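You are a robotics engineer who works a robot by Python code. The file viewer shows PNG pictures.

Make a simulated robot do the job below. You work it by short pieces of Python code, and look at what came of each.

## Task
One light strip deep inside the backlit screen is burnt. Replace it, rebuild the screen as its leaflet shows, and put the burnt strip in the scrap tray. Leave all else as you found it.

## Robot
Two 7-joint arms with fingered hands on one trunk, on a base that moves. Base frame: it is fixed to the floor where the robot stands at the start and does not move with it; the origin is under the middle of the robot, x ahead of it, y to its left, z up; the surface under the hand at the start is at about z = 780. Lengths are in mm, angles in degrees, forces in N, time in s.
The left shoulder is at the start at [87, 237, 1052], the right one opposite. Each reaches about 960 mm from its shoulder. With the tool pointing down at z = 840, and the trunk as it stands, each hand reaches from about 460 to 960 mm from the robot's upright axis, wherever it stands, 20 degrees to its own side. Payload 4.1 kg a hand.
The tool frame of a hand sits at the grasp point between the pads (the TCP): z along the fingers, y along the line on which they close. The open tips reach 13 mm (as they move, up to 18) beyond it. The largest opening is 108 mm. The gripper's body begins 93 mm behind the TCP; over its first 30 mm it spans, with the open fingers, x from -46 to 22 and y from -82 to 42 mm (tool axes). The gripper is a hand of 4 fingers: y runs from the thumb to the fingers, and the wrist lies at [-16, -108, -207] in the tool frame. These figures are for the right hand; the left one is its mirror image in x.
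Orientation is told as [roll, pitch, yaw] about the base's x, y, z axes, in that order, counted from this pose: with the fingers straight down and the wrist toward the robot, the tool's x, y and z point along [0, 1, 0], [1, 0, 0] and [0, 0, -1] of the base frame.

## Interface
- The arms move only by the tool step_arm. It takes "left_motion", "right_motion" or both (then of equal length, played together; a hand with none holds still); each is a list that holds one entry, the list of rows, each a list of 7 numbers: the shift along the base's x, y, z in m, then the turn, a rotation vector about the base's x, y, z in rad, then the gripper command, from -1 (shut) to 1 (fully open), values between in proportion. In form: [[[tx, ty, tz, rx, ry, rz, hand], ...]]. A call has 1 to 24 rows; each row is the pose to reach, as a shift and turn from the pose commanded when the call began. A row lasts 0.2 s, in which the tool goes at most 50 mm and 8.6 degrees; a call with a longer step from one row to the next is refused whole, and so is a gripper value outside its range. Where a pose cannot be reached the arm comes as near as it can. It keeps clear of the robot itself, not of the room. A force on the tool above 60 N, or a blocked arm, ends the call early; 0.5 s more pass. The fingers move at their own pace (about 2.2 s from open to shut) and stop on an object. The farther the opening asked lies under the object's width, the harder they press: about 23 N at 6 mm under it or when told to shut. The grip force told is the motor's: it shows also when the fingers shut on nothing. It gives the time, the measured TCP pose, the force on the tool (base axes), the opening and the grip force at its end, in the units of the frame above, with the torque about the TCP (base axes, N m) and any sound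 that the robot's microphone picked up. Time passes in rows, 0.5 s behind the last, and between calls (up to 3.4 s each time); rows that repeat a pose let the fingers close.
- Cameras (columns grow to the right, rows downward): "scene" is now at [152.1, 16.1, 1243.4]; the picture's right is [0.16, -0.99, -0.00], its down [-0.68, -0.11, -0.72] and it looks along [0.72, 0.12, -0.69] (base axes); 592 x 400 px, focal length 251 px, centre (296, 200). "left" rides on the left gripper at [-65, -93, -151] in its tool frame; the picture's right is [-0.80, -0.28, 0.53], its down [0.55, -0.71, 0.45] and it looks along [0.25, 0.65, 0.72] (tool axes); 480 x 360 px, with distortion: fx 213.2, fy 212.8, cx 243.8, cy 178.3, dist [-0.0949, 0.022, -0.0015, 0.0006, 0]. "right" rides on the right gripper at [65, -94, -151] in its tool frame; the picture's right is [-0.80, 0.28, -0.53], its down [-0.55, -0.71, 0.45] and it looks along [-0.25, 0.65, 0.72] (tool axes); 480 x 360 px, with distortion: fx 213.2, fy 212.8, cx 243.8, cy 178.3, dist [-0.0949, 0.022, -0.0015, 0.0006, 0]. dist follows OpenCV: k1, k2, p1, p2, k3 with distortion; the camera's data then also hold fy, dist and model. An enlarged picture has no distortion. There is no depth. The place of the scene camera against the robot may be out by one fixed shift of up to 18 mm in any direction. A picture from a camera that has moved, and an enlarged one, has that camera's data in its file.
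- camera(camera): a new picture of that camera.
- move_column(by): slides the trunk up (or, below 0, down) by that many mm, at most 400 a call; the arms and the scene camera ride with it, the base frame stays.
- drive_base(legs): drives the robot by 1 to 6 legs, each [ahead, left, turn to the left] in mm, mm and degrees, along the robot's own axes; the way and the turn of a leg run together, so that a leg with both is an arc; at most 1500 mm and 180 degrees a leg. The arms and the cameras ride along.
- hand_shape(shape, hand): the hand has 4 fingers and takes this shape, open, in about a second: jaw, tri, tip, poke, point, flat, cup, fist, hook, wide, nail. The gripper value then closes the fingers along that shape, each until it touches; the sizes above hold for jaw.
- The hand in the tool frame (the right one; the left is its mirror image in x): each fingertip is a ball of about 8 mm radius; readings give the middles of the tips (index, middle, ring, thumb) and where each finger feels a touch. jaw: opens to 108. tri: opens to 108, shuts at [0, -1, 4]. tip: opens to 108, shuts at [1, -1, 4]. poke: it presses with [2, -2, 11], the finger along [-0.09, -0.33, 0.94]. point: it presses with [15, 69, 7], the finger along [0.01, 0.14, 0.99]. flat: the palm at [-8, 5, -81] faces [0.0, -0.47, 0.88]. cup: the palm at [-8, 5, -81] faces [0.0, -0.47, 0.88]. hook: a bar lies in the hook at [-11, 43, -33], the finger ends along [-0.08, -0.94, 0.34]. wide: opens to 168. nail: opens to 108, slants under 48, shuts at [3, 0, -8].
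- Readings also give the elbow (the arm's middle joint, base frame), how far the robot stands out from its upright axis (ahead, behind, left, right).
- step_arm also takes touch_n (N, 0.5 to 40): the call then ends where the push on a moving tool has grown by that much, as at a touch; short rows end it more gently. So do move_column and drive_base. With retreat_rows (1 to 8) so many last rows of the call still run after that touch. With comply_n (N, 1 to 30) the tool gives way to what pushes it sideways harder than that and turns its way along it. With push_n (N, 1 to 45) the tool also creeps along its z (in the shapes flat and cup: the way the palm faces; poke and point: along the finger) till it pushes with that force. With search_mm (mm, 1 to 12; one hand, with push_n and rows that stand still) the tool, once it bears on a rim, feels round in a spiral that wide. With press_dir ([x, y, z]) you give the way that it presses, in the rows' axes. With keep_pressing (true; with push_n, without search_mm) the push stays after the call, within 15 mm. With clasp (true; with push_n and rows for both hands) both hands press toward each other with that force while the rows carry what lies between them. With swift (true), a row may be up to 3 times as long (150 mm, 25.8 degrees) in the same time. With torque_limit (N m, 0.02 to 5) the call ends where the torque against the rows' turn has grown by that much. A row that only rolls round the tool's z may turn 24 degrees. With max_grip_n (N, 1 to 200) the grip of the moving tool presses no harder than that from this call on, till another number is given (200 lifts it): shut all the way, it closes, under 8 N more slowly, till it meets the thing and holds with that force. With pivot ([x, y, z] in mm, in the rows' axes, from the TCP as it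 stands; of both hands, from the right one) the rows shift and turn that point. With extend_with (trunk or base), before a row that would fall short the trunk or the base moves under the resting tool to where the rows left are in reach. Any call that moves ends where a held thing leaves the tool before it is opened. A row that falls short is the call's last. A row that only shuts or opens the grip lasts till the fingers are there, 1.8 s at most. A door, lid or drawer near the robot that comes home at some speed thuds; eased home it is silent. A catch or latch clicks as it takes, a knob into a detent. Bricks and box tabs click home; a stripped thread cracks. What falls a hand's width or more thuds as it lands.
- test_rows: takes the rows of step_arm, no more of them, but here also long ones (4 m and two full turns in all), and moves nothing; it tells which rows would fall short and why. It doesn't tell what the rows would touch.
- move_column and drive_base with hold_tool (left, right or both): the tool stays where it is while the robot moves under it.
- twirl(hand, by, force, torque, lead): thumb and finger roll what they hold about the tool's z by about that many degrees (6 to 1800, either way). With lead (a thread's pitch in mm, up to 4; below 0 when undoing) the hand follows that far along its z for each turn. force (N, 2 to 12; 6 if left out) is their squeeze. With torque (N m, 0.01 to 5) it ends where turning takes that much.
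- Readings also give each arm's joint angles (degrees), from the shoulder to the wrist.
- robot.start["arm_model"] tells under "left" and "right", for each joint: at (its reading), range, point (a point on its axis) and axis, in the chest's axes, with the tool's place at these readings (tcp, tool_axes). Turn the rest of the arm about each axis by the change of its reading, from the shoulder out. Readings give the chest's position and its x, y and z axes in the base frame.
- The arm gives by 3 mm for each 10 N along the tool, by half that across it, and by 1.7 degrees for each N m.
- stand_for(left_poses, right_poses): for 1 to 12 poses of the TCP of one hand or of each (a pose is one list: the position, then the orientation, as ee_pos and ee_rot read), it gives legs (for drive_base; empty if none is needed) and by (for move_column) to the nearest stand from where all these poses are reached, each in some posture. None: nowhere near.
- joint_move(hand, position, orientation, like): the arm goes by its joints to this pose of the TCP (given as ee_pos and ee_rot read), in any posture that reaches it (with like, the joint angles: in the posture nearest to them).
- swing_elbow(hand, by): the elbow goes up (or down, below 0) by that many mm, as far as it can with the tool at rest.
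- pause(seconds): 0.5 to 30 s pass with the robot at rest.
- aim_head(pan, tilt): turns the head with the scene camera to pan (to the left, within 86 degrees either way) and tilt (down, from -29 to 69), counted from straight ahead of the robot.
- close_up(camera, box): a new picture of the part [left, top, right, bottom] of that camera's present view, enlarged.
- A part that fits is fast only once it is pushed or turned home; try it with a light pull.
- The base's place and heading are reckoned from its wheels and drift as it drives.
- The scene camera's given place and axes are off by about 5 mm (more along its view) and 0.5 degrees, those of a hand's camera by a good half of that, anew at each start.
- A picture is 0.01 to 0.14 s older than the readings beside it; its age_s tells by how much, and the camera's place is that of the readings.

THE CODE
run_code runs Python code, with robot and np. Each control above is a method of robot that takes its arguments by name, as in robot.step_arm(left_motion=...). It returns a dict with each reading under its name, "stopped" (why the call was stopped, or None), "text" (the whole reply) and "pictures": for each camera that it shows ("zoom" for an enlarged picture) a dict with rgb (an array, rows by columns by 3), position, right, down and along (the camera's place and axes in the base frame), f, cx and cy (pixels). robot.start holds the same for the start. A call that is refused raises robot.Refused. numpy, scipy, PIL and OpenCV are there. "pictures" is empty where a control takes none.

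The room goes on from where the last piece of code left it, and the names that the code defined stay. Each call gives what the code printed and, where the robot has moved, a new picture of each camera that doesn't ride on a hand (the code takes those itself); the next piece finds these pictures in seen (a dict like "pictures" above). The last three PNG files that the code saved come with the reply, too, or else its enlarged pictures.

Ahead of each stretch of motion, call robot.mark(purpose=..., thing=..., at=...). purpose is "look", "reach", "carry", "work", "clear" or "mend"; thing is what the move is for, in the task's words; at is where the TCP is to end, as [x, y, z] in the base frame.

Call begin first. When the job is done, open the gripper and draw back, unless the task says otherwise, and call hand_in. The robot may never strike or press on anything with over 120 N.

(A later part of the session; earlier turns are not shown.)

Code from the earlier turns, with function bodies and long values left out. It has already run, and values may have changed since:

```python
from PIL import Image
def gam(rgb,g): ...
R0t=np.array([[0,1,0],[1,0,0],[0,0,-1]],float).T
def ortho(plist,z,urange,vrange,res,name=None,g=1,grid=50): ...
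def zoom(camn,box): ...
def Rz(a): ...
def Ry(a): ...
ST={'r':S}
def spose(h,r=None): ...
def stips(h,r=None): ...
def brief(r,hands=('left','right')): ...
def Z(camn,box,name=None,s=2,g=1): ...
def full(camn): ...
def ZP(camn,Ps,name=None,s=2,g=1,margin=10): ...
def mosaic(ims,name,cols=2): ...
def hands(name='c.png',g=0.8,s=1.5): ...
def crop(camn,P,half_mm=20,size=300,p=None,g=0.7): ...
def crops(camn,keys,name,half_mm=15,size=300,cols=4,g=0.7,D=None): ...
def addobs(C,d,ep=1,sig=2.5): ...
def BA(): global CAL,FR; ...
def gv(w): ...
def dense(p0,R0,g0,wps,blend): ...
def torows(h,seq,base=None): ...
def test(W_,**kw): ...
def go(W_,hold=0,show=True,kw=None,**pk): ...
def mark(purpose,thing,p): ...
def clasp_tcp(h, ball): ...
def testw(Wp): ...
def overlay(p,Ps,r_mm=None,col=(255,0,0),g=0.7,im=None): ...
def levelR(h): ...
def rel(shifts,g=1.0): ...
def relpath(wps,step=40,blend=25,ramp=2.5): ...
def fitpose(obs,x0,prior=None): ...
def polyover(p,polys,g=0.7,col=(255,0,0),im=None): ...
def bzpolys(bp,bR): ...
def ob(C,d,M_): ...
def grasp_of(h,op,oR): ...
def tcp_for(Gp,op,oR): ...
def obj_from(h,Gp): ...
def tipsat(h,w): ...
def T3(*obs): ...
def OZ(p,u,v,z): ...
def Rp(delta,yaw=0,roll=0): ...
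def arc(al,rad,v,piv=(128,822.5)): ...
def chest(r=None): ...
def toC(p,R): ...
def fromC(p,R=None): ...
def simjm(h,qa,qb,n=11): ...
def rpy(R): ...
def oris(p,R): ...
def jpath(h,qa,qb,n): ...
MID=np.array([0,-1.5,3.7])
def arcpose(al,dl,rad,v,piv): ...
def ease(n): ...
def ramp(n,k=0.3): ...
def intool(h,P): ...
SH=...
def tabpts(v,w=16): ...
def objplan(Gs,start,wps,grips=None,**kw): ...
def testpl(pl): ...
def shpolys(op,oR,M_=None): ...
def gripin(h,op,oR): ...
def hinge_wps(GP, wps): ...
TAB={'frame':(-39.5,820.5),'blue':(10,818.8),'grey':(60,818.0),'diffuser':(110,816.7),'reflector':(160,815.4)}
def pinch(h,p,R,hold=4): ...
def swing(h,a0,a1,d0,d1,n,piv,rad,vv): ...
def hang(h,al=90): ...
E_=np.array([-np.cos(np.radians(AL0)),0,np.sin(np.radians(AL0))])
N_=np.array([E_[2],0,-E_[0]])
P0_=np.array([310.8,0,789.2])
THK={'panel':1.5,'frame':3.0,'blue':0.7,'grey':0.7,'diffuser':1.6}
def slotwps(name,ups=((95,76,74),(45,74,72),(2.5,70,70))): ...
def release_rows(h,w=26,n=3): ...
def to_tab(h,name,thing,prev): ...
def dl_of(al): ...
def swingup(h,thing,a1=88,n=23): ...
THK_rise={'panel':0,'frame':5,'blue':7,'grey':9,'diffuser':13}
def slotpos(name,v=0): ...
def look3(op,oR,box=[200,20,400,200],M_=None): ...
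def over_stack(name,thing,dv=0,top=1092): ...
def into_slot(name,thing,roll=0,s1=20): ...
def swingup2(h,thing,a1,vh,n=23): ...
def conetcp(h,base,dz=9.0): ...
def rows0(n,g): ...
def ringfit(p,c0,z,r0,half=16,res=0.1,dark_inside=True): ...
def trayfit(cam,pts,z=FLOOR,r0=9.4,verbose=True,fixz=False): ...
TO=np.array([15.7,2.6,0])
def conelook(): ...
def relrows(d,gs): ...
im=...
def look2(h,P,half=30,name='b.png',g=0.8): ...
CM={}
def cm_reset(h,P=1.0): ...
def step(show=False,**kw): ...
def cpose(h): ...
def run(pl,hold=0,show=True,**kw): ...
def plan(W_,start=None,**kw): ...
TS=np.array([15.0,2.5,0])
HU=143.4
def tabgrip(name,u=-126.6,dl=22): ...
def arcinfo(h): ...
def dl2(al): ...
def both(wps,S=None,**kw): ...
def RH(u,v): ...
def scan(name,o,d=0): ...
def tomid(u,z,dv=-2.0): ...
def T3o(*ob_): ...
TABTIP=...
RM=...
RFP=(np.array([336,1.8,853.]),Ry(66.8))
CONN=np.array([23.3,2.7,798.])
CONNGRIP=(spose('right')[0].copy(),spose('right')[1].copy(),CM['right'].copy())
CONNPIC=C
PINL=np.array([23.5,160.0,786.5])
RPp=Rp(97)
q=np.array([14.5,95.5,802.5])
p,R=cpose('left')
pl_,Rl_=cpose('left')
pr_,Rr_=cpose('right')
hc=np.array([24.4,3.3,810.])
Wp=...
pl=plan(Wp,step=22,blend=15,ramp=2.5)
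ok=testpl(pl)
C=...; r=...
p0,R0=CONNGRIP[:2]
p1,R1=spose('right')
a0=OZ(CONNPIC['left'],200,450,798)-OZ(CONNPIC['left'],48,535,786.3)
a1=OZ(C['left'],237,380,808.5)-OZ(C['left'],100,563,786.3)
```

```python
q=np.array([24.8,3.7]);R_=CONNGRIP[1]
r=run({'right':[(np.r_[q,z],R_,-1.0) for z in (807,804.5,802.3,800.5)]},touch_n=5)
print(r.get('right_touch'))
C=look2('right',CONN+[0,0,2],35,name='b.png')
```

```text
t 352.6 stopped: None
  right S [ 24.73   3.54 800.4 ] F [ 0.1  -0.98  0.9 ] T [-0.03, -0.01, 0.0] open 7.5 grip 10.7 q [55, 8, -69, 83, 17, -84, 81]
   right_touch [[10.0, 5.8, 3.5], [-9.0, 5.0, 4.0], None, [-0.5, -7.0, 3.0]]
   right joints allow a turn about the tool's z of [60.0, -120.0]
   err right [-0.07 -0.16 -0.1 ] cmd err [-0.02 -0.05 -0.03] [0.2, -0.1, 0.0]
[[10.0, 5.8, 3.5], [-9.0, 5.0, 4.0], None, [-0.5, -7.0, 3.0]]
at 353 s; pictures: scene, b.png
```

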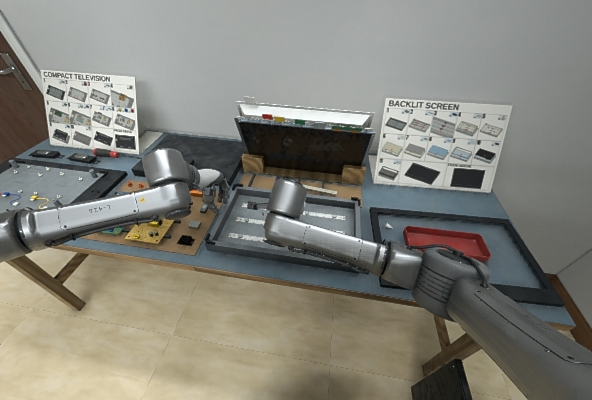

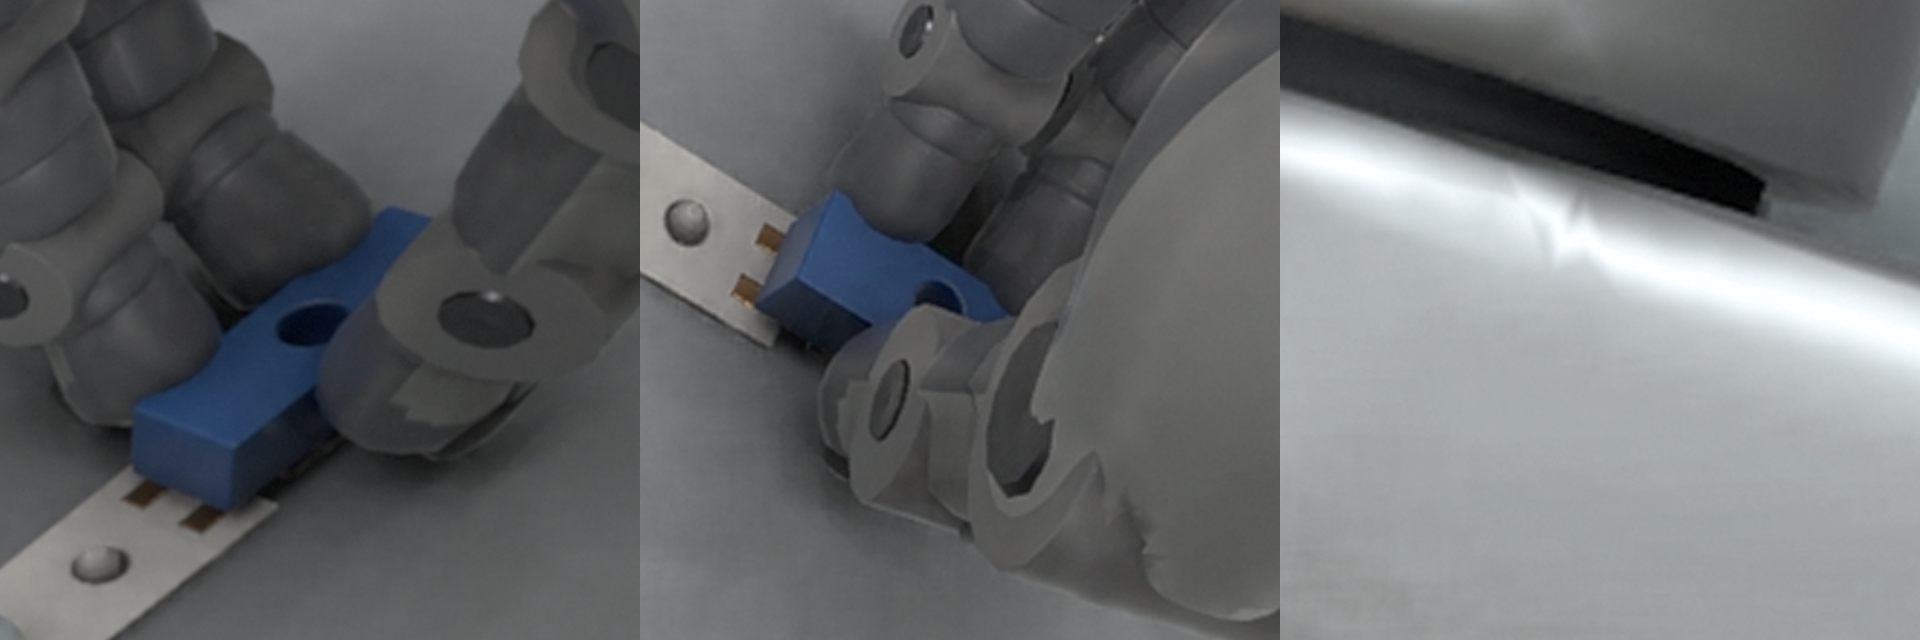

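```python
mark("work","middle connector",[24.8,3.7,799.5])
r=step(True,right_motion=rows0(6,-1.0),push_n=12,max_grip_n=18);print(r.get('right_touch'),r['right_fingertips'])
C=look2('right',CONN+[0,0,2],35,name='b.png')
```

```text
t 354.3 stopped: None
  left S [  8.49 212.38 859.8 ] F [-0.78 -1.11  0.  ] T [-0.01, 0.01, -0.02] open 21.7 grip 0.2 q [35, 66, -50, 116, 36, -58, 55]
  right S [ 24.91   4.43 798.3 ] F [-0.52 -1.62 10.7 ] T [0.02, -0.03, 0.01] open 7.3 grip 18.5 q [55, 8, -69, 82, 17, -83, 81]
   left_mean force [0.07, -0.05, 0.08]
   right_mean force [-0.09, -1.37, 10.04]
   right_touch [[8.8, 5.1, 4.2], [-9.7, 4.5, 3.2], None, [0.0, -7.4, 2.9]]
   right joints allow a turn about the tool's z of [60.0, -120.0]
   heard snap
[[8.8, 5.1, 4.2], [-9.7, 4.5, 3.2], None, [0.0, -7.4, 2.9]] [[9.0, 11.4, 4.6], [-10.2, 10.4, 3.4], [-26.7, -4.7, -71.5], [0.2, -11.9, 2.8]]
at 354 s; pictures: scene, b.png
```

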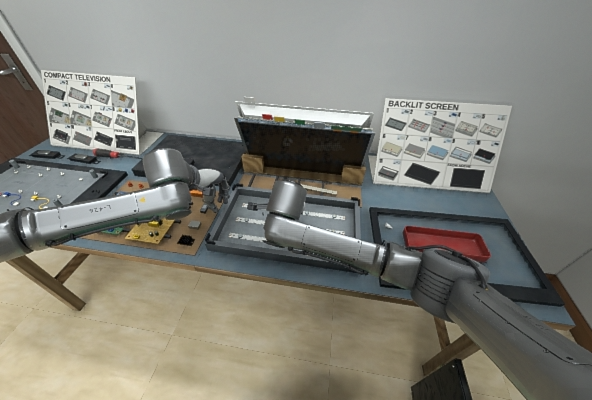

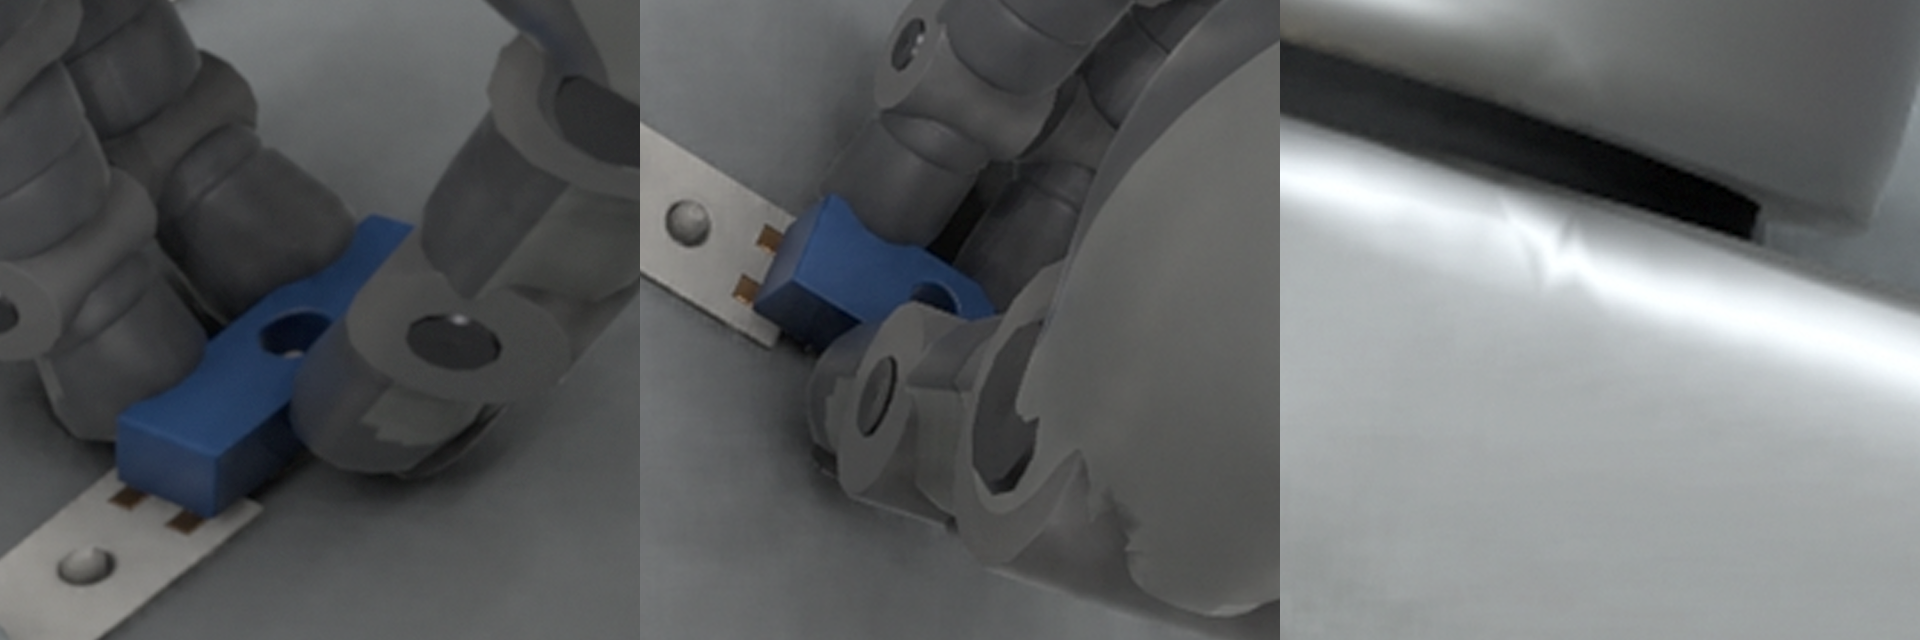

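```python
p,R=cpose('right')
mark("clear","middle connector",p+[0,0,40])
r=run({'right':[(p+[0,0,0.5],R,gv(14)),(p+[0,0,1.5],R,gv(20)),(p+[0,0,4],R,gv(22)),(p+[0,0,14],R,gv(24))]},show=False,max_grip_n=200)
RG={'left':Rp(74),'right':Rp(77)}
MG={'left':np.array([235.4,161,1084.5]),'right':np.array([242.9,-150,1068.5])}
G_={h:MG[h]-RG[h]@MID for h in RG}
Wp={'left':[(np.array([20,205,950.]),Rp(84),gv(26)),(np.array([110,175,1140.]),Rp(76),gv(28)),(G_['left']-RG['left'][:,2]*48,RG['left'],gv(28)),(G_['left']-RG['left'][:,2]*26,RG['left'],gv(26))],
    'right':[(np.array([30,-15,930.]),Rp(86),gv(26)),(np.array([110,-115,1130.]),Rp(78),gv(28)),(G_['right']-RG['right'][:,2]*48,RG['right'],gv(28)),(G_['right']-RG['right'][:,2]*22,RG['right'],gv(26))]}
pl=plan(Wp,step=40,blend=[50,70,15],ramp=3);ok=testpl(pl)
mark("reach","reflector",G_['left'])
if ok:
    r=run(pl,hold=1)
    op,oR=RFP;D={k:op+oR@v for k,v in RM.items()}
    Cs=crops('scene',['tabL','tabR','M','M2'],'a.png',half_mm=20,size=400,D=D);Cl=crops('left',['tabR','ML'],'b.png',half_mm=20,size=400,cols=2,D=D);Cr=crops('right',['M','M2'],'c.png',half_mm=20,size=400,cols=2,D=D)
    sp=[zoom('scene',b) for b in ([215,195,295,250],[285,195,365,255])]
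    o=ortho(sp,787,(-70,115),(-190,195),0.25,'d.png',g=0.8)
```

```text
16 rows: every row is in reach
t 360.8 stopped: None
  left S [ 228.43  159.38 1111.8 ] F [-0.28 -0.22 -0.3 ] T [0.04, -0.02, 0.0] open 25.2 grip 0.1 q [68, 50, -48, 85, 43, -66, 47]
  right S [ 237.77 -149.15 1095.2 ] F [-0.35 -0.1   0.4 ] T [-0.01, -0.02, -0.03] open 26.1 grip 0.1 q [77, 23, -49, 70, 31, -76, 55]
   left joints allow a turn about the tool's z of [80.0, -100.0]
   right joints allow a turn about the tool's z of [60.0, -70.0]
   err left [-0.22 -1.62 -1.66] cmd err [-0.16 -1.19 -1.22] [-0.29, 0.3, -0.34]
   err right [-0.81  0.85  1.32] cmd err [-0.64  0.67  1.04] [0.0, -0.1, 0.34]
at 361 s; pictures: scene, b.png, c.png, d.png
```

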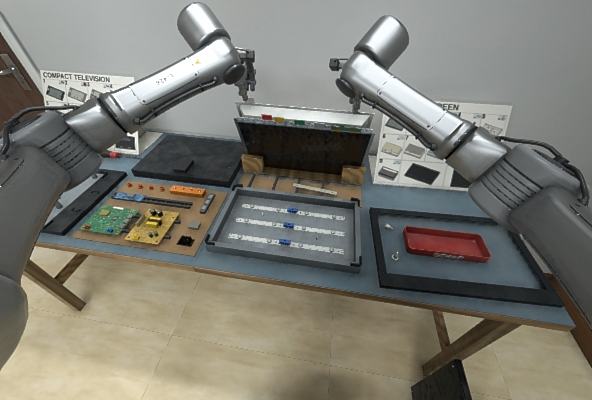

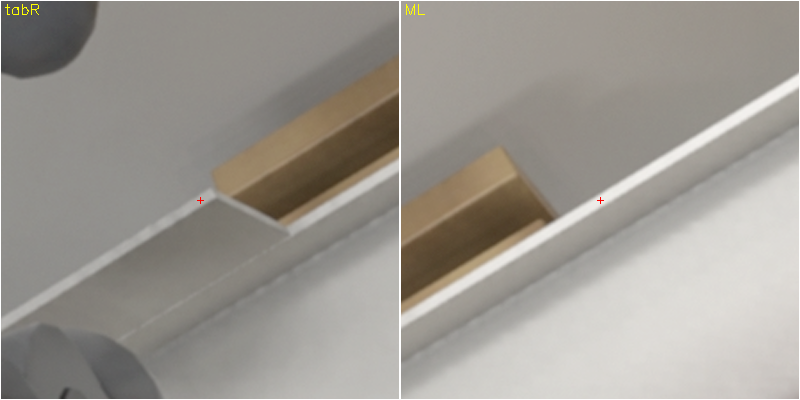

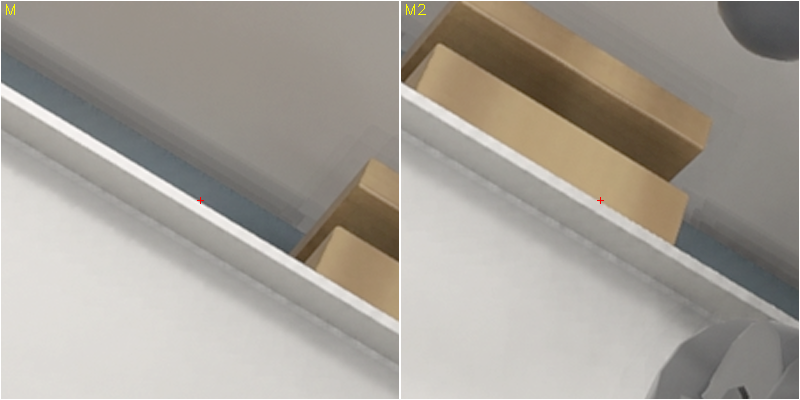

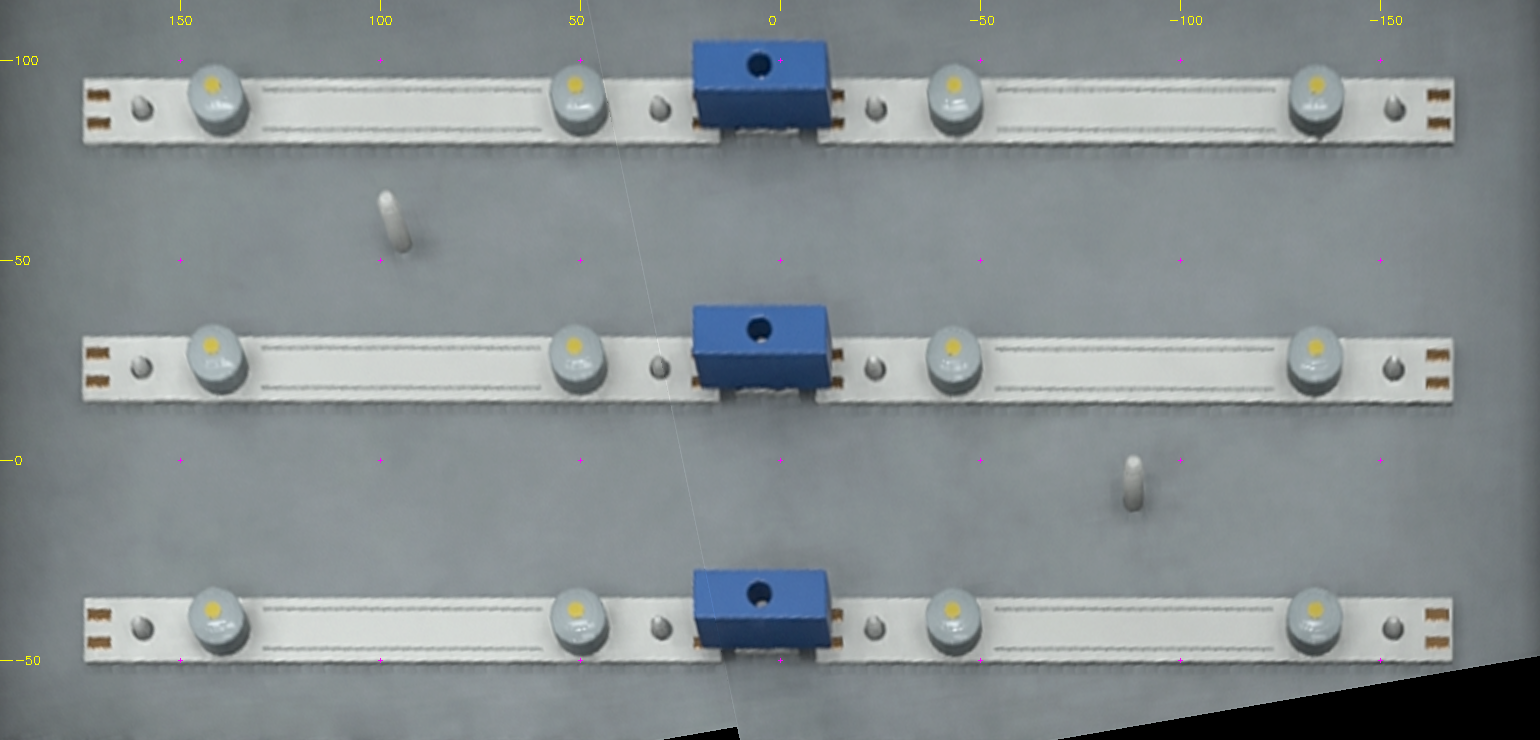

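```python
print(G_,RG,RFP,SH,THK,THK_rise,P0_,N_,E_,TABTIP,TAB,TS,TO,HU)
brief(ST['r'])
```

```text
{'left': array([ 235.82,  161.  , 1088.47]), 'right': array([ 243.53, -150.  , 1072.44])} {'left': array([[ 0.  ,  0.96,  0.28],
       [ 1.  ,  0.  ,  0.  ],
       [ 0.  ,  0.28, -0.96]]), 'right': array([[ 0.  ,  0.97,  0.22],
       [ 1.  ,  0.  ,  0.  ],
       [ 0.  ,  0.22, -0.97]])} (array([336. ,   1.8, 853. ]), array([[ 0.39,  0.  ,  0.92],
       [ 0.  ,  1.  ,  0.  ],
       [-0.92,  0.  ,  0.39]])) {'TL': array([-240.5,  207.5,    0. ]), 'TR': array([-240.5, -207.5,    0. ]), 'BL': array([  0. , 207.5,   0. ]), 'BR': array([   0. , -207.5,    0. ])} {'panel': 1.5, 'frame': 3.0, 'blue': 0.7, 'grey': 0.7, 'diffuser': 1.6} {'panel': 0, 'frame': 5, 'blue': 7, 'grey': 9, 'diffuser': 15} [310.8   0.  789.2] [0.93 0.   0.36] [-0.36  0.    0.93] {'diffuser': array([ 223.6,  107.8, 1049.5]), 'grey': array([ 223.5,   70.1, 1045.3]), 'blue': array([ 222.6,    7. , 1043.1]), 'frame': array([ 220.4,  -53.1, 1040.2])} {'frame': (-39.5, 820.5), 'blue': (10, 818.8), 'grey': (60, 818.0), 'diffuser': (110, 816.7), 'reflector': (160, 815.4)} [15.   2.5  0. ] [15.7  2.6  0. ] 143.4
t 360.8 stopped: None
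  left S [ 228.43  159.38 1111.8 ] F [-0.28 -0.22 -0.3 ] T [0.04, -0.02, 0.0] open 25.2 grip 0.1 q [68, 50, -48, 85, 43, -66, 47]
  right S [ 237.77 -149.15 1095.2 ] F [-0.35 -0.1   0.4 ] T [-0.01, -0.02, -0.03] open 26.1 grip 0.1 q [77, 23, -49, 70, 31, -76, 55]
   left joints allow a turn about the tool's z of [80.0, -100.0]
   right joints allow a turn about the tool's z of [60.0, -70.0]
at 361 s; pictures: none, as the robot has not moved
```

```python
b=Z('scene',[100,0,500,400],None,2.0)
Image.fromarray(polyover(b,shpolys(*RFP))).save('a.png')
l,rr=Z('left',[0,0,480,360],None,1.7),Z('right',[0,0,480,360],None,1.7)
mosaic([polyover(l,shpolys(*RFP)),polyover(rr,shpolys(*RFP))],'b.png')
for h in('left','right'): print(h,stips(h))
```

```text
left [[ 249.99  149.66 1113.67]
 [ 250.16  168.56 1113.38]
 [ 206.35  187.29 1166.8 ]
 [ 207.49  160.46 1102.79]]
right [[ 259.13 -139.22 1095.36]
 [ 259.24 -159.12 1094.95]
 [ 217.93 -175.97 1152.46]
 [ 217.42 -149.87 1087.79]]
at 361 s; pictures: a.png, b.png
```

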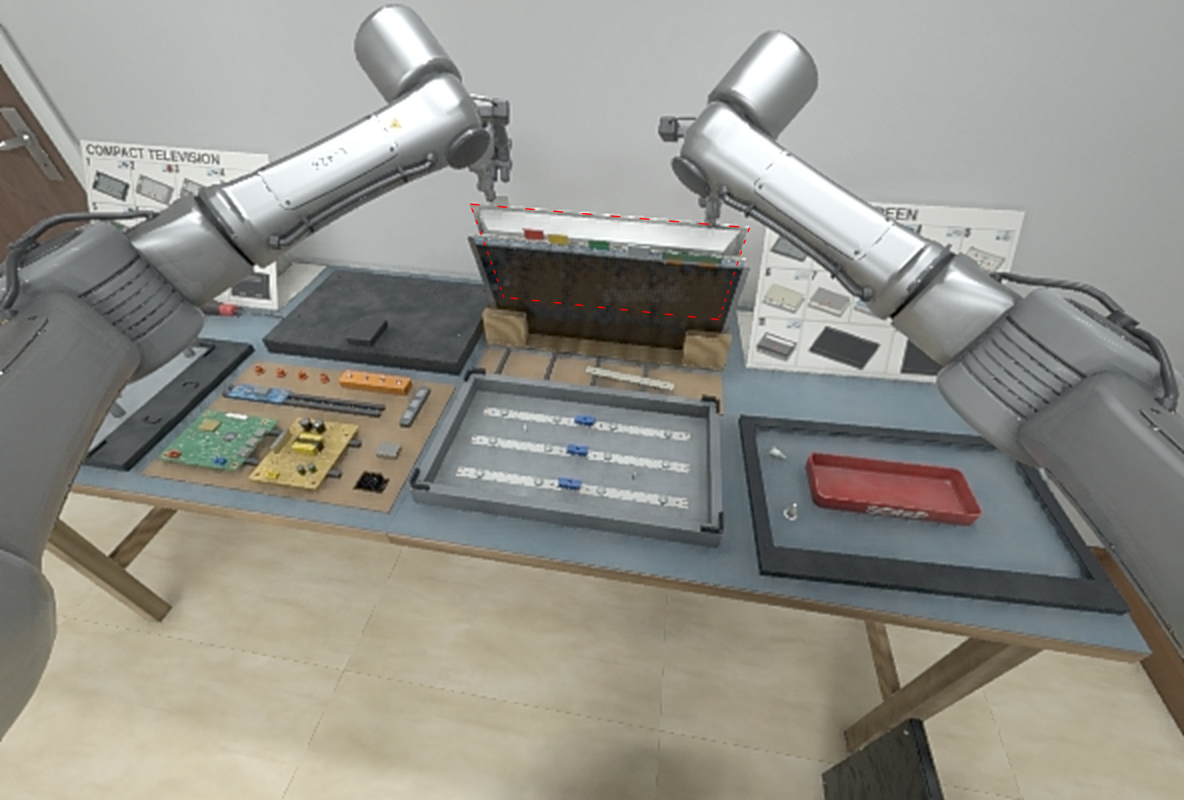

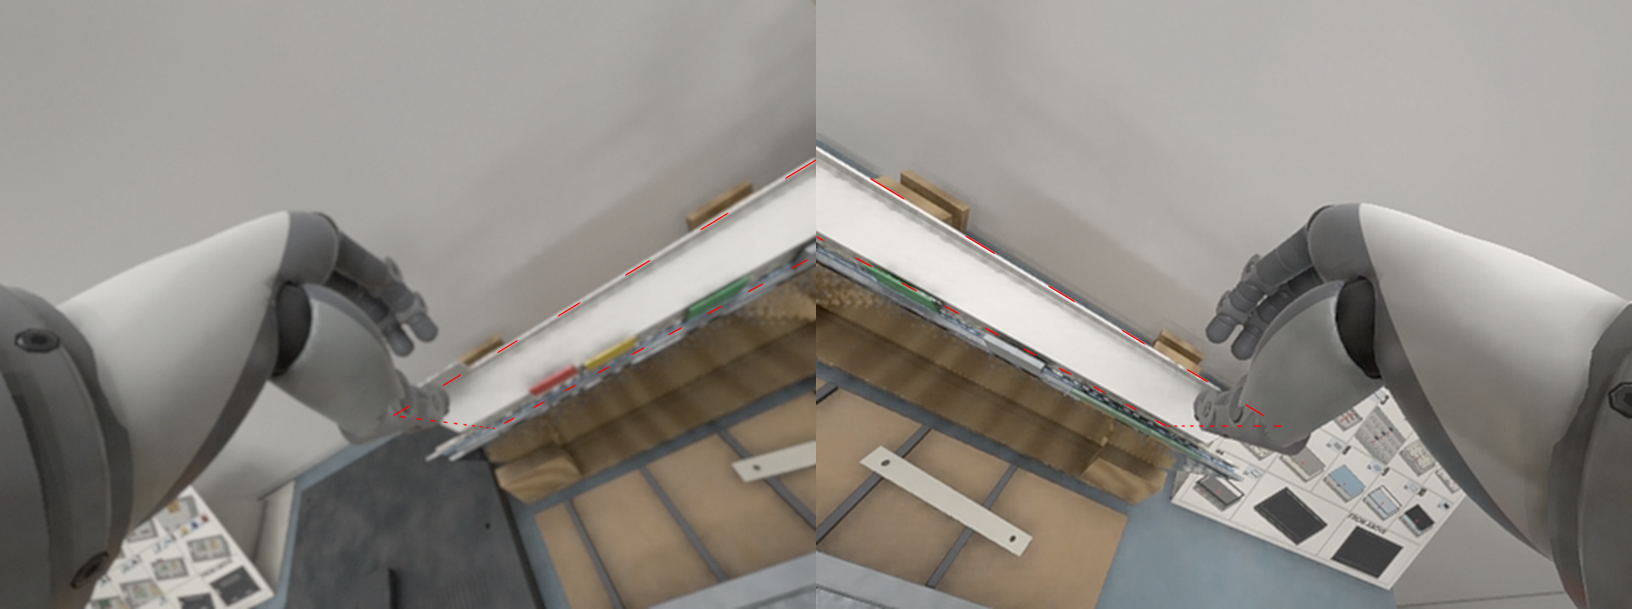

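```python
mark('reach','reflector',G_['left'])
r=go({h:[(G_[h],RG[h],gv(18))] for h in('left','right')},step=12,hold=1)
for h in('left','right'): print(h,stips(h),r[h+'_touch'] if h+'_touch' in r else None)
print([k for k in r if 'touch' in k or 'finger' in k])
def gl(h,P,half=35,size=640):
    o=crop(h,np.array(P,float),half,size)
    return gam(o['rgb'],0.8) if o is not None else np.zeros((size,size,3),np.uint8)
mosaic([gl('right',[235,161,1084]),gl('left',[243,-150,1068]),gl('left',[235,161,1084]),gl('right',[243,-150,1068]),gl('scene',[235,161,1084]),gl('scene',[243,-150,1068])],'b.png',2)
```

```text
t 362.8 stopped: None
  left S [ 234.82  162.26 1088.9 ] F [ 0.82 -0.05 -0.6 ] T [0.0, -0.03, 0.0] open 18.3 grip 0.1 q [67, 49, -48, 83, 40, -64, 48]
  right S [ 245.21 -149.86 1070.9 ] F [ 0.54 -0.28  0.  ] T [0.05, 0.02, 0.03] open 18.4 grip 0.0 q [76, 22, -51, 68, 30, -74, 56]
   left joints allow a turn about the tool's z of [80.0, -100.0]
   right joints allow a turn about the tool's z of [60.0, -70.0]
   err left [-1.    1.26  0.43] cmd err [-0.43  0.55  0.19] [0.19, -0.2, 0.2]
   err right [ 1.68  0.14 -1.54] cmd err [ 0.75  0.06 -0.69] [0.1, 0.1, -0.14]
left [[ 252.04  153.02 1088.86]
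 [ 252.74  171.62 1089.88]
 [ 211.12  189.9  1142.64]
 [ 218.17  161.83 1081.35]] None
right [[ 261.57 -140.5  1070.76]
 [ 262.47 -159.1  1070.23]
 [ 223.54 -177.01 1127.97]
 [ 229.39 -149.42 1063.79]] None
['left_fingertips', 'right_fingertips']
at 363 s; pictures: scene, b.png
```

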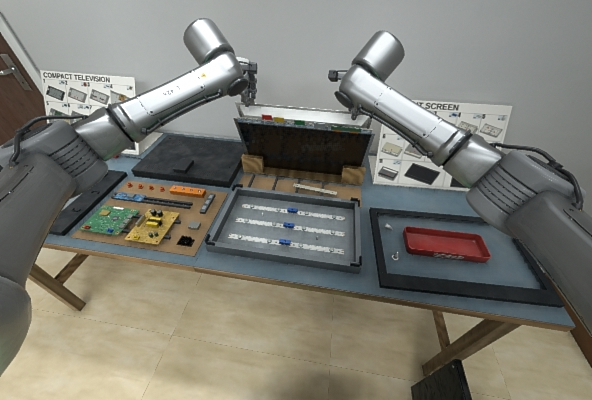

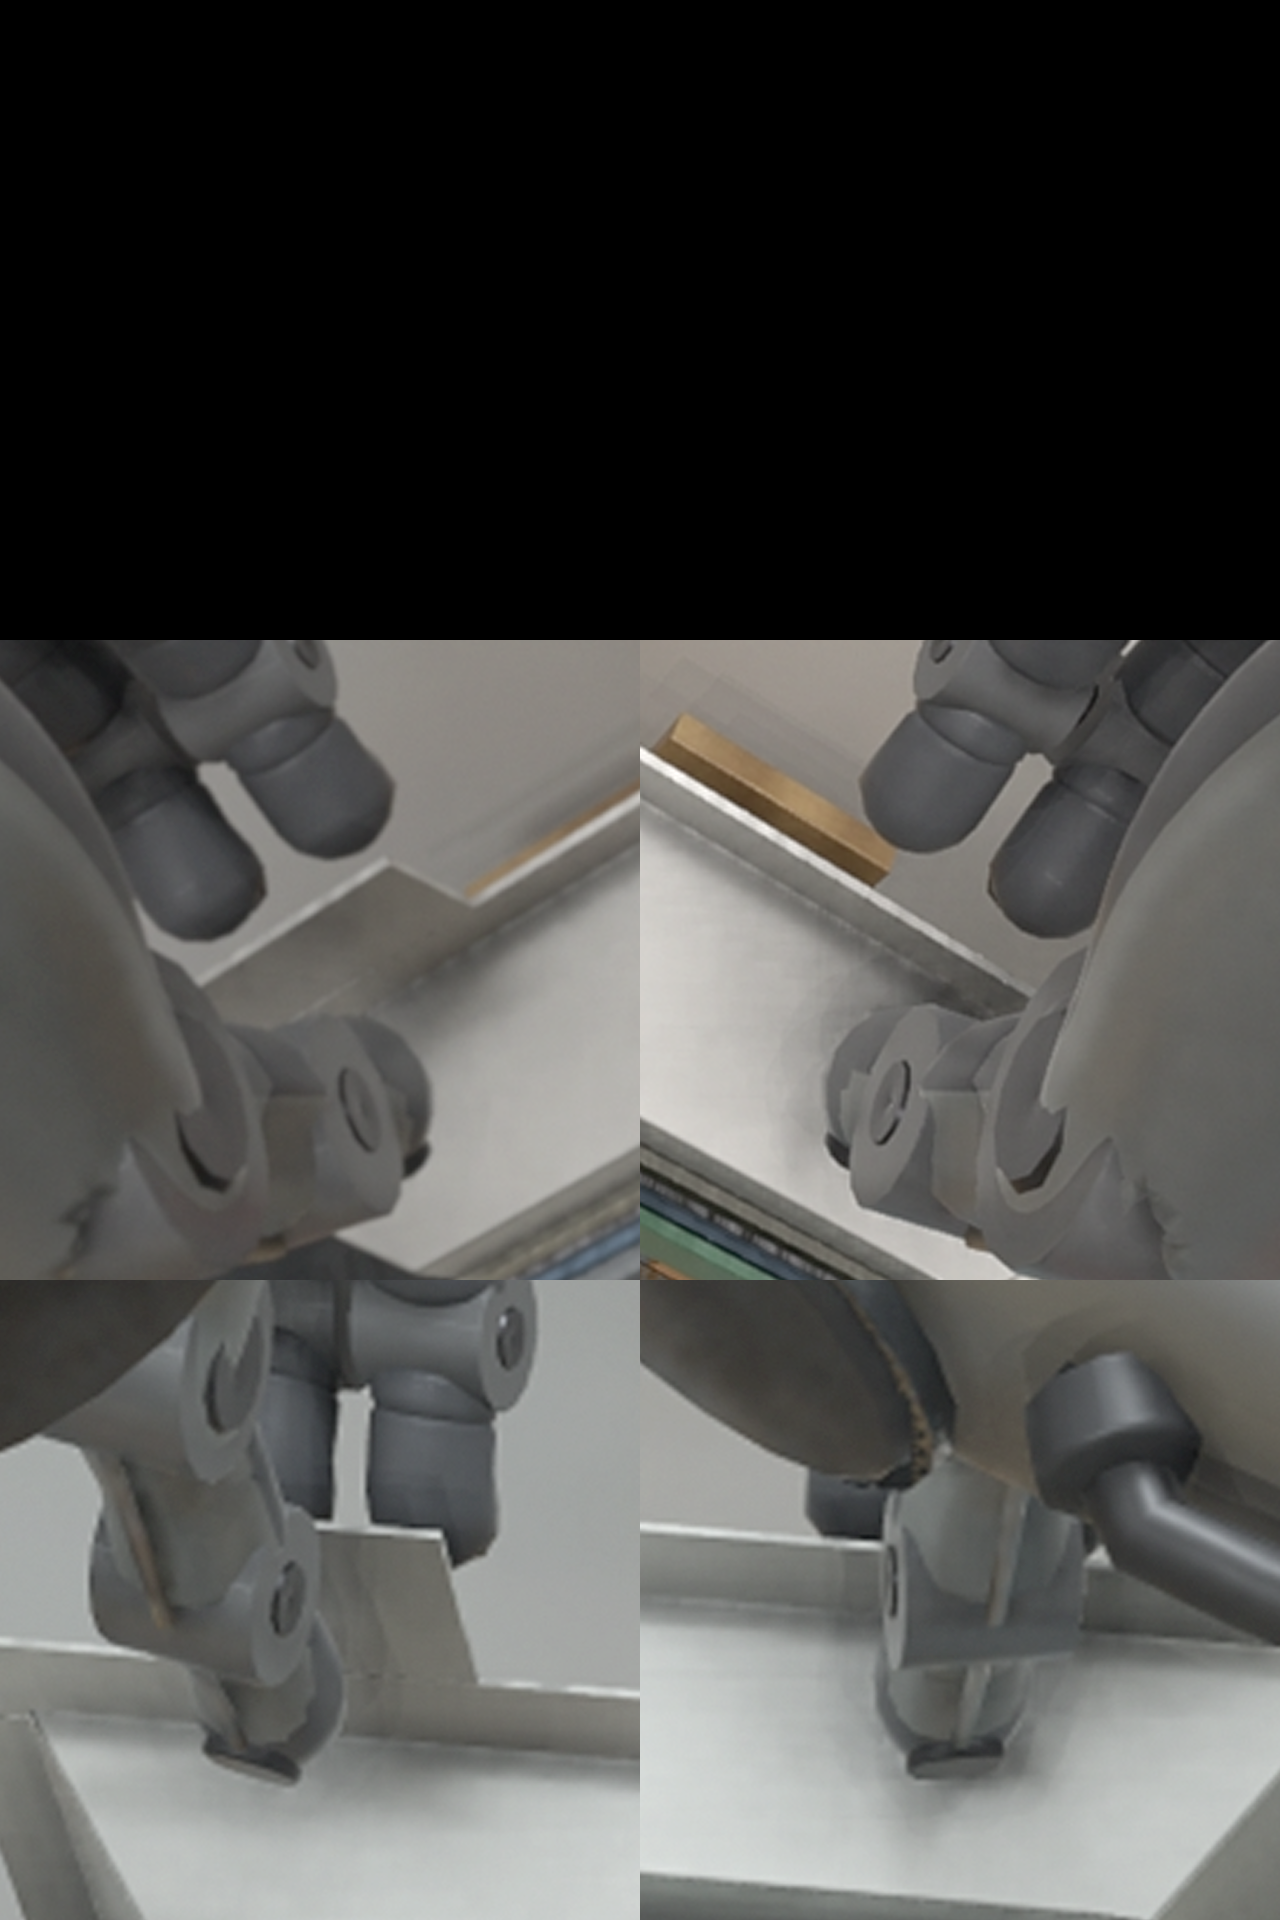

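```python
r=step(True,left_motion=rows0(1,-1),right_motion=rows0(1,-1),max_grip_n=14)
for h in('left','right'): print(h,stips(h),gripin(h,*RFP))
mosaic([gl('left',[235,161,1084]),gl('right',[243,-150,1068]),gl('scene',[235,161,1084]),gl('scene',[243,-150,1068])],'b.png',2)
```

```text
t 364.1 stopped: None
  left S [ 234.89  162.13 1089.1 ] F [0.85 0.04 0.4 ] T [0.0, -0.03, -0.03] open 0.0 grip 13.0 q [67, 49, -48, 83, 40, -64, 48]
  right S [ 244.86 -150.28 1070.6 ] F [-0.15 -0.48  0.2 ] T [0.01, -0.01, 0.04] open 0.0 grip 13.8 q [76, 22, -51, 68, 30, -74, 56]
   left_mean force [0.41, 0.23, 0.36]
   left_touch [[-8.8, 0.8, 6.4], [9.3, 1.4, 5.5], None, [-0.6, -1.2, 1.9]]
   right_mean force [-0.02, 0.23, 0.19]
   right_touch [[8.5, -1.3, 4.5], [-9.1, -1.1, 4.5], None, [1.2, -3.3, 3.3]]
   left joints allow a turn about the tool's z of [80.0, -100.0]
   right joints allow a turn about the tool's z of [60.0, -70.0]
left [[ 242.4   153.67 1086.25]
 [ 242.6   171.17 1086.49]
 [ 211.02  189.56 1144.87]
 [ 227.81  161.93 1083.71]] [-253.35  160.34   -1.87]
right [[ 250.89 -141.09 1067.68]
 [ 250.28 -159.29 1067.42]
 [ 225.25 -177.63 1129.48]
 [ 236.78 -149.15 1065.16]] [-232.53 -152.07   -0.18]
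at 364 s; pictures: scene, b.png
```

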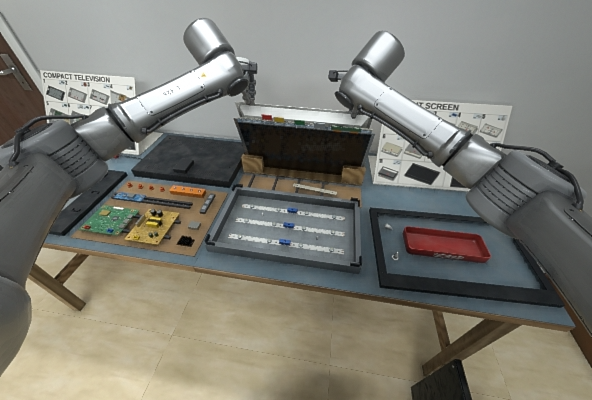

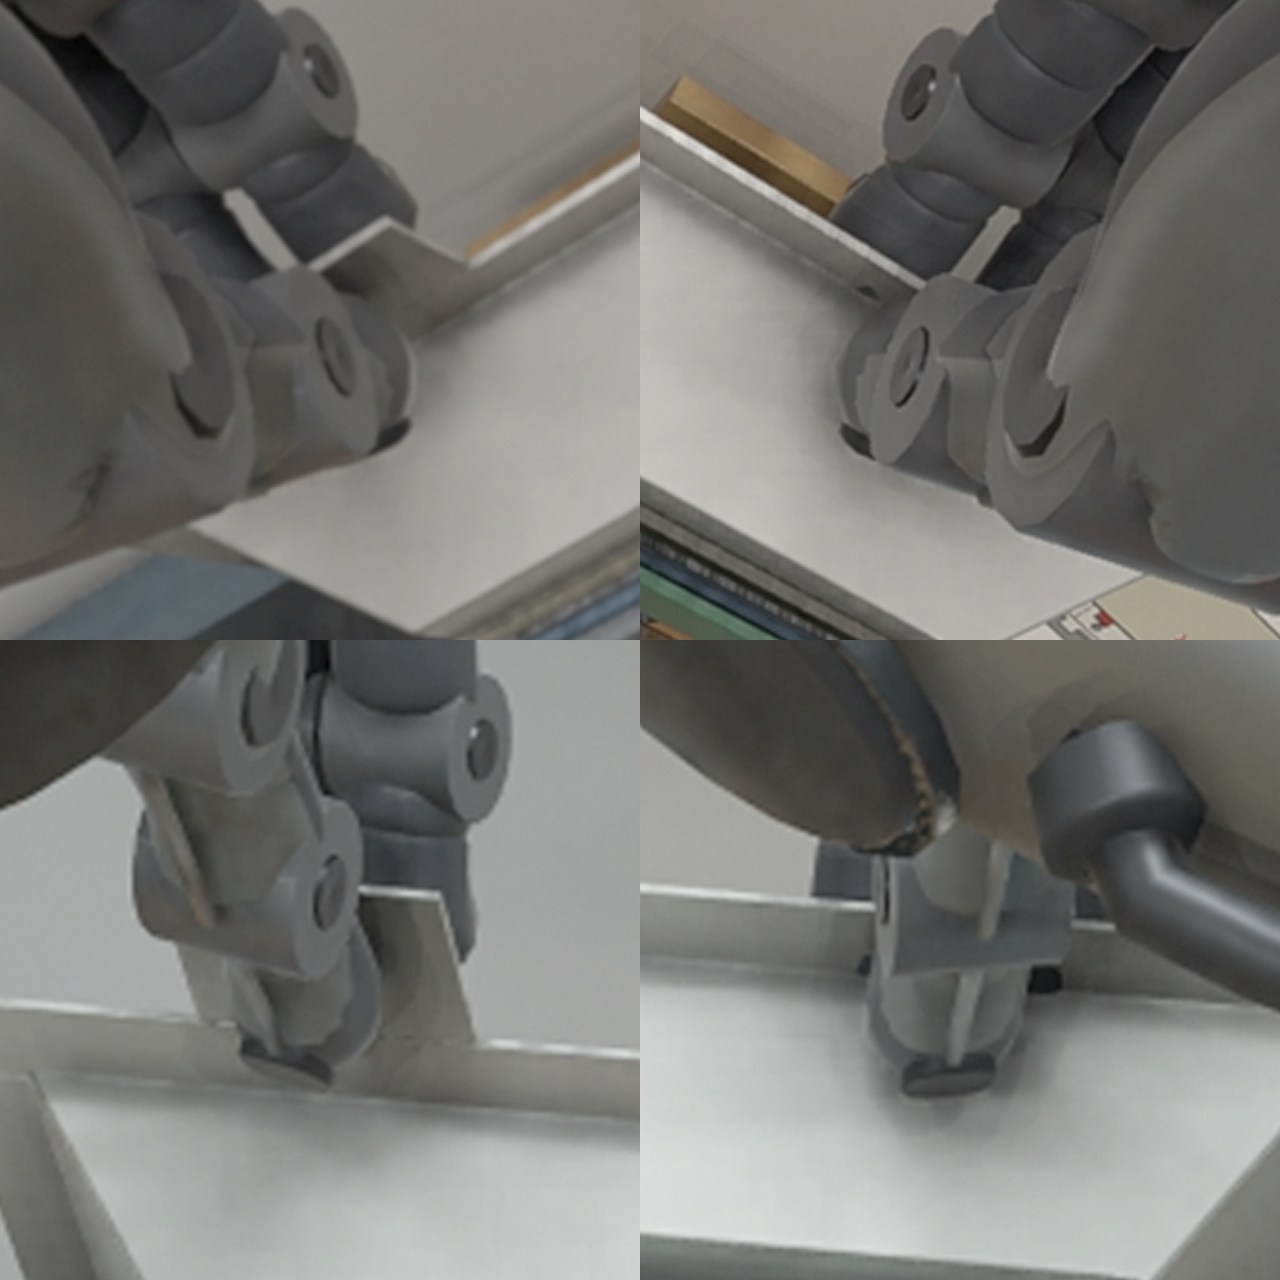

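```python
S0={h:cpose(h) for h in('left','right')}
GP={h:gripin(h,*RFP) for h in S0}
pl=both([(2,0,10),(22,0,36),(44,0,66),(27,0,145),(-7,0,250)],step=22,blend=20,ramp=3)
if testpl(pl):
    mark('carry','reflector',pl['left'][-1][0])
    r=run(pl,hold=1)
    def hang(al,GP=GP):
        ml,mr=[spose(h)[0]+spose(h)[1]@MID for h in('left','right')]
        R=Ry(al);g=GP['left'].copy();g[2]=0
        return ml-R@g,R
    op,oR=hang(81);print(op)
    look3(op,oR,[180,0,420,240])
```

```text
16 rows: every row is in reach
t 368.0 stopped: None
  left S [ 227.85  161.14 1340.4 ] F [ 0.81  1.21 -0.4 ] T [0.01, 0.01, 0.01] open 0.0 grip 13.7 q [93, 48, -46, 67, 56, -78, 34]
  right S [ 236.86 -150.01 1322.8 ] F [ 0.43 -2.24 -0.4 ] T [-0.01, -0.02, 0.02] open 0.0 grip 13.9 q [101, 22, -45, 50, 44, -83, 42]
   left_touch [[-9.0, 0.5, 3.9], [8.9, -0.3, 4.3], None, [-1.1, -2.3, 3.2]]
   right_touch [[9.1, -1.6, 5.3], [-10.1, -0.4, 4.4], None, [0.8, -3.3, 4.5]]
   left joints allow a turn about the tool's z of [40.0, -70.0]
   right joints allow a turn about the tool's z of [30.0, -40.0]
   err left [-0.39 -0.58  1.61] cmd err [-0.22 -0.33  0.92] [-0.0, 0.0, -0.0]
   err right [-0.61  0.04  1.42] cmd err [-0.19  0.01  0.44] [-0.0, -0.0, 0.0]
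[ 267.07    0.81 1086.2 ]
at 368 s; pictures: scene, a.png, b.png
```

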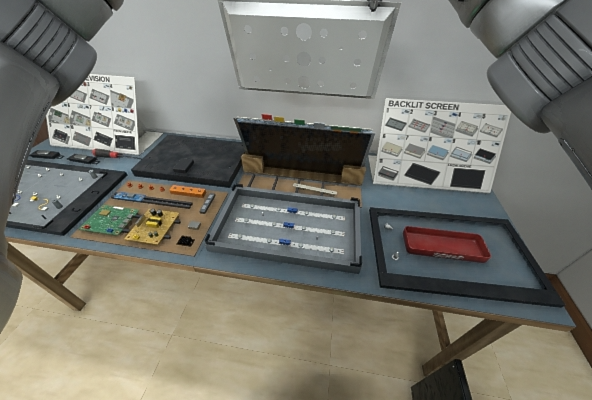

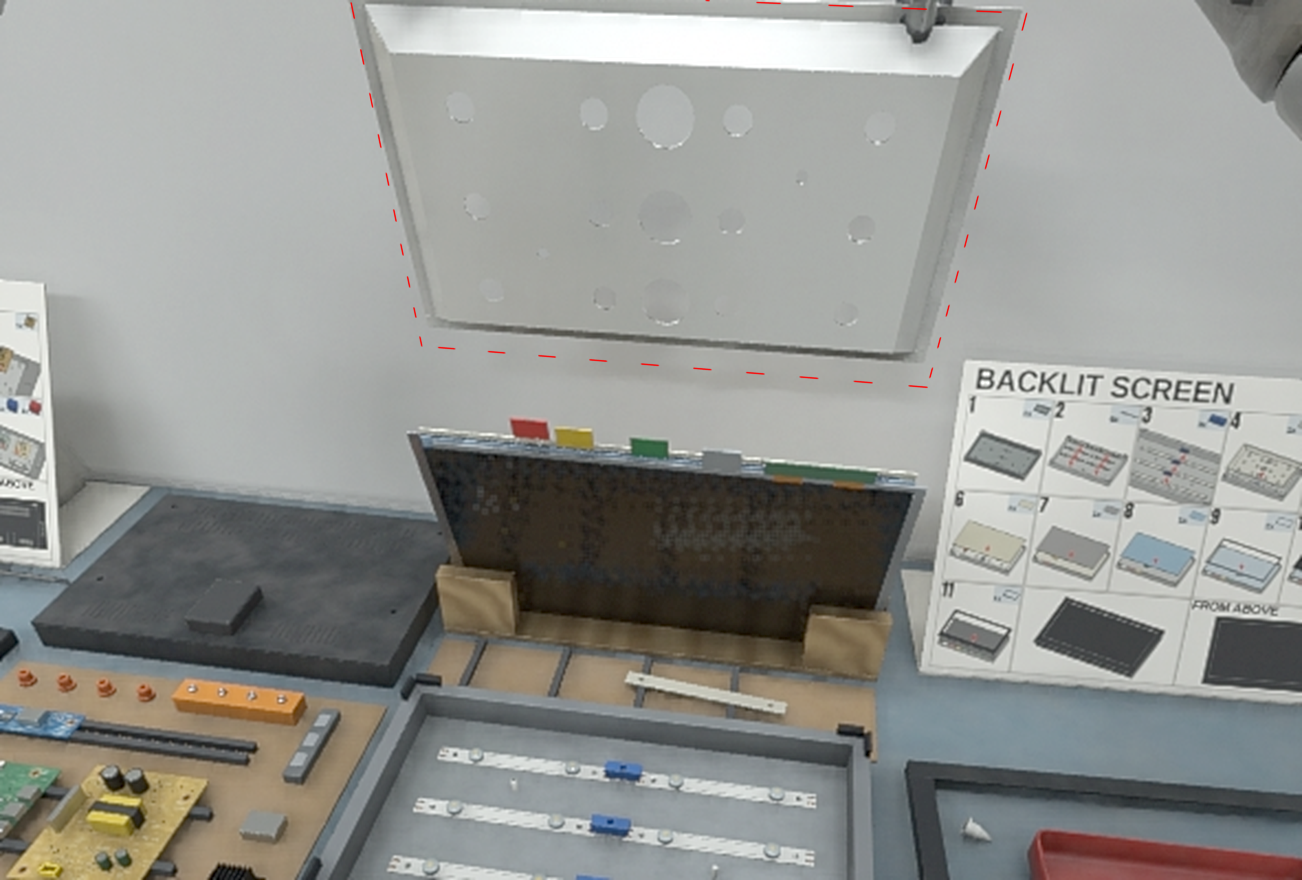

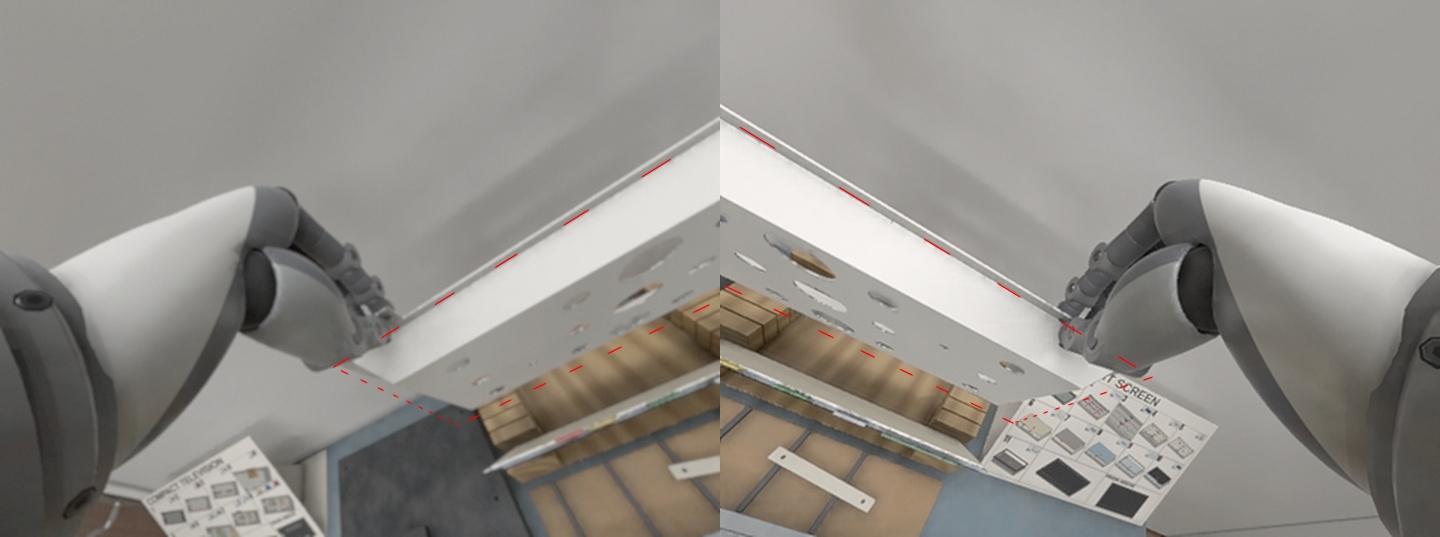

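```python
b=Z('scene',[210,0,410,110],None,1.6)
HO=[(u,v) for u in(72.8,7.8,-57.2) for v in(137,47,0,-47,-137)]
for al,col in((81,(255,0,0)),(74,(0,200,0))):
    op,oR=hang(al)
    im=overlay(b,[op+oR@RH(*k) for k in HO],None,col,0.9,im=None if al==81 else im)
    im=polyover(b,shpolys(op,oR),im=im,col=col)
Image.fromarray(im).save('a.png');print(im.shape)
```

```text
(640, 947, 3)
at 368 s; pictures: a.png
```

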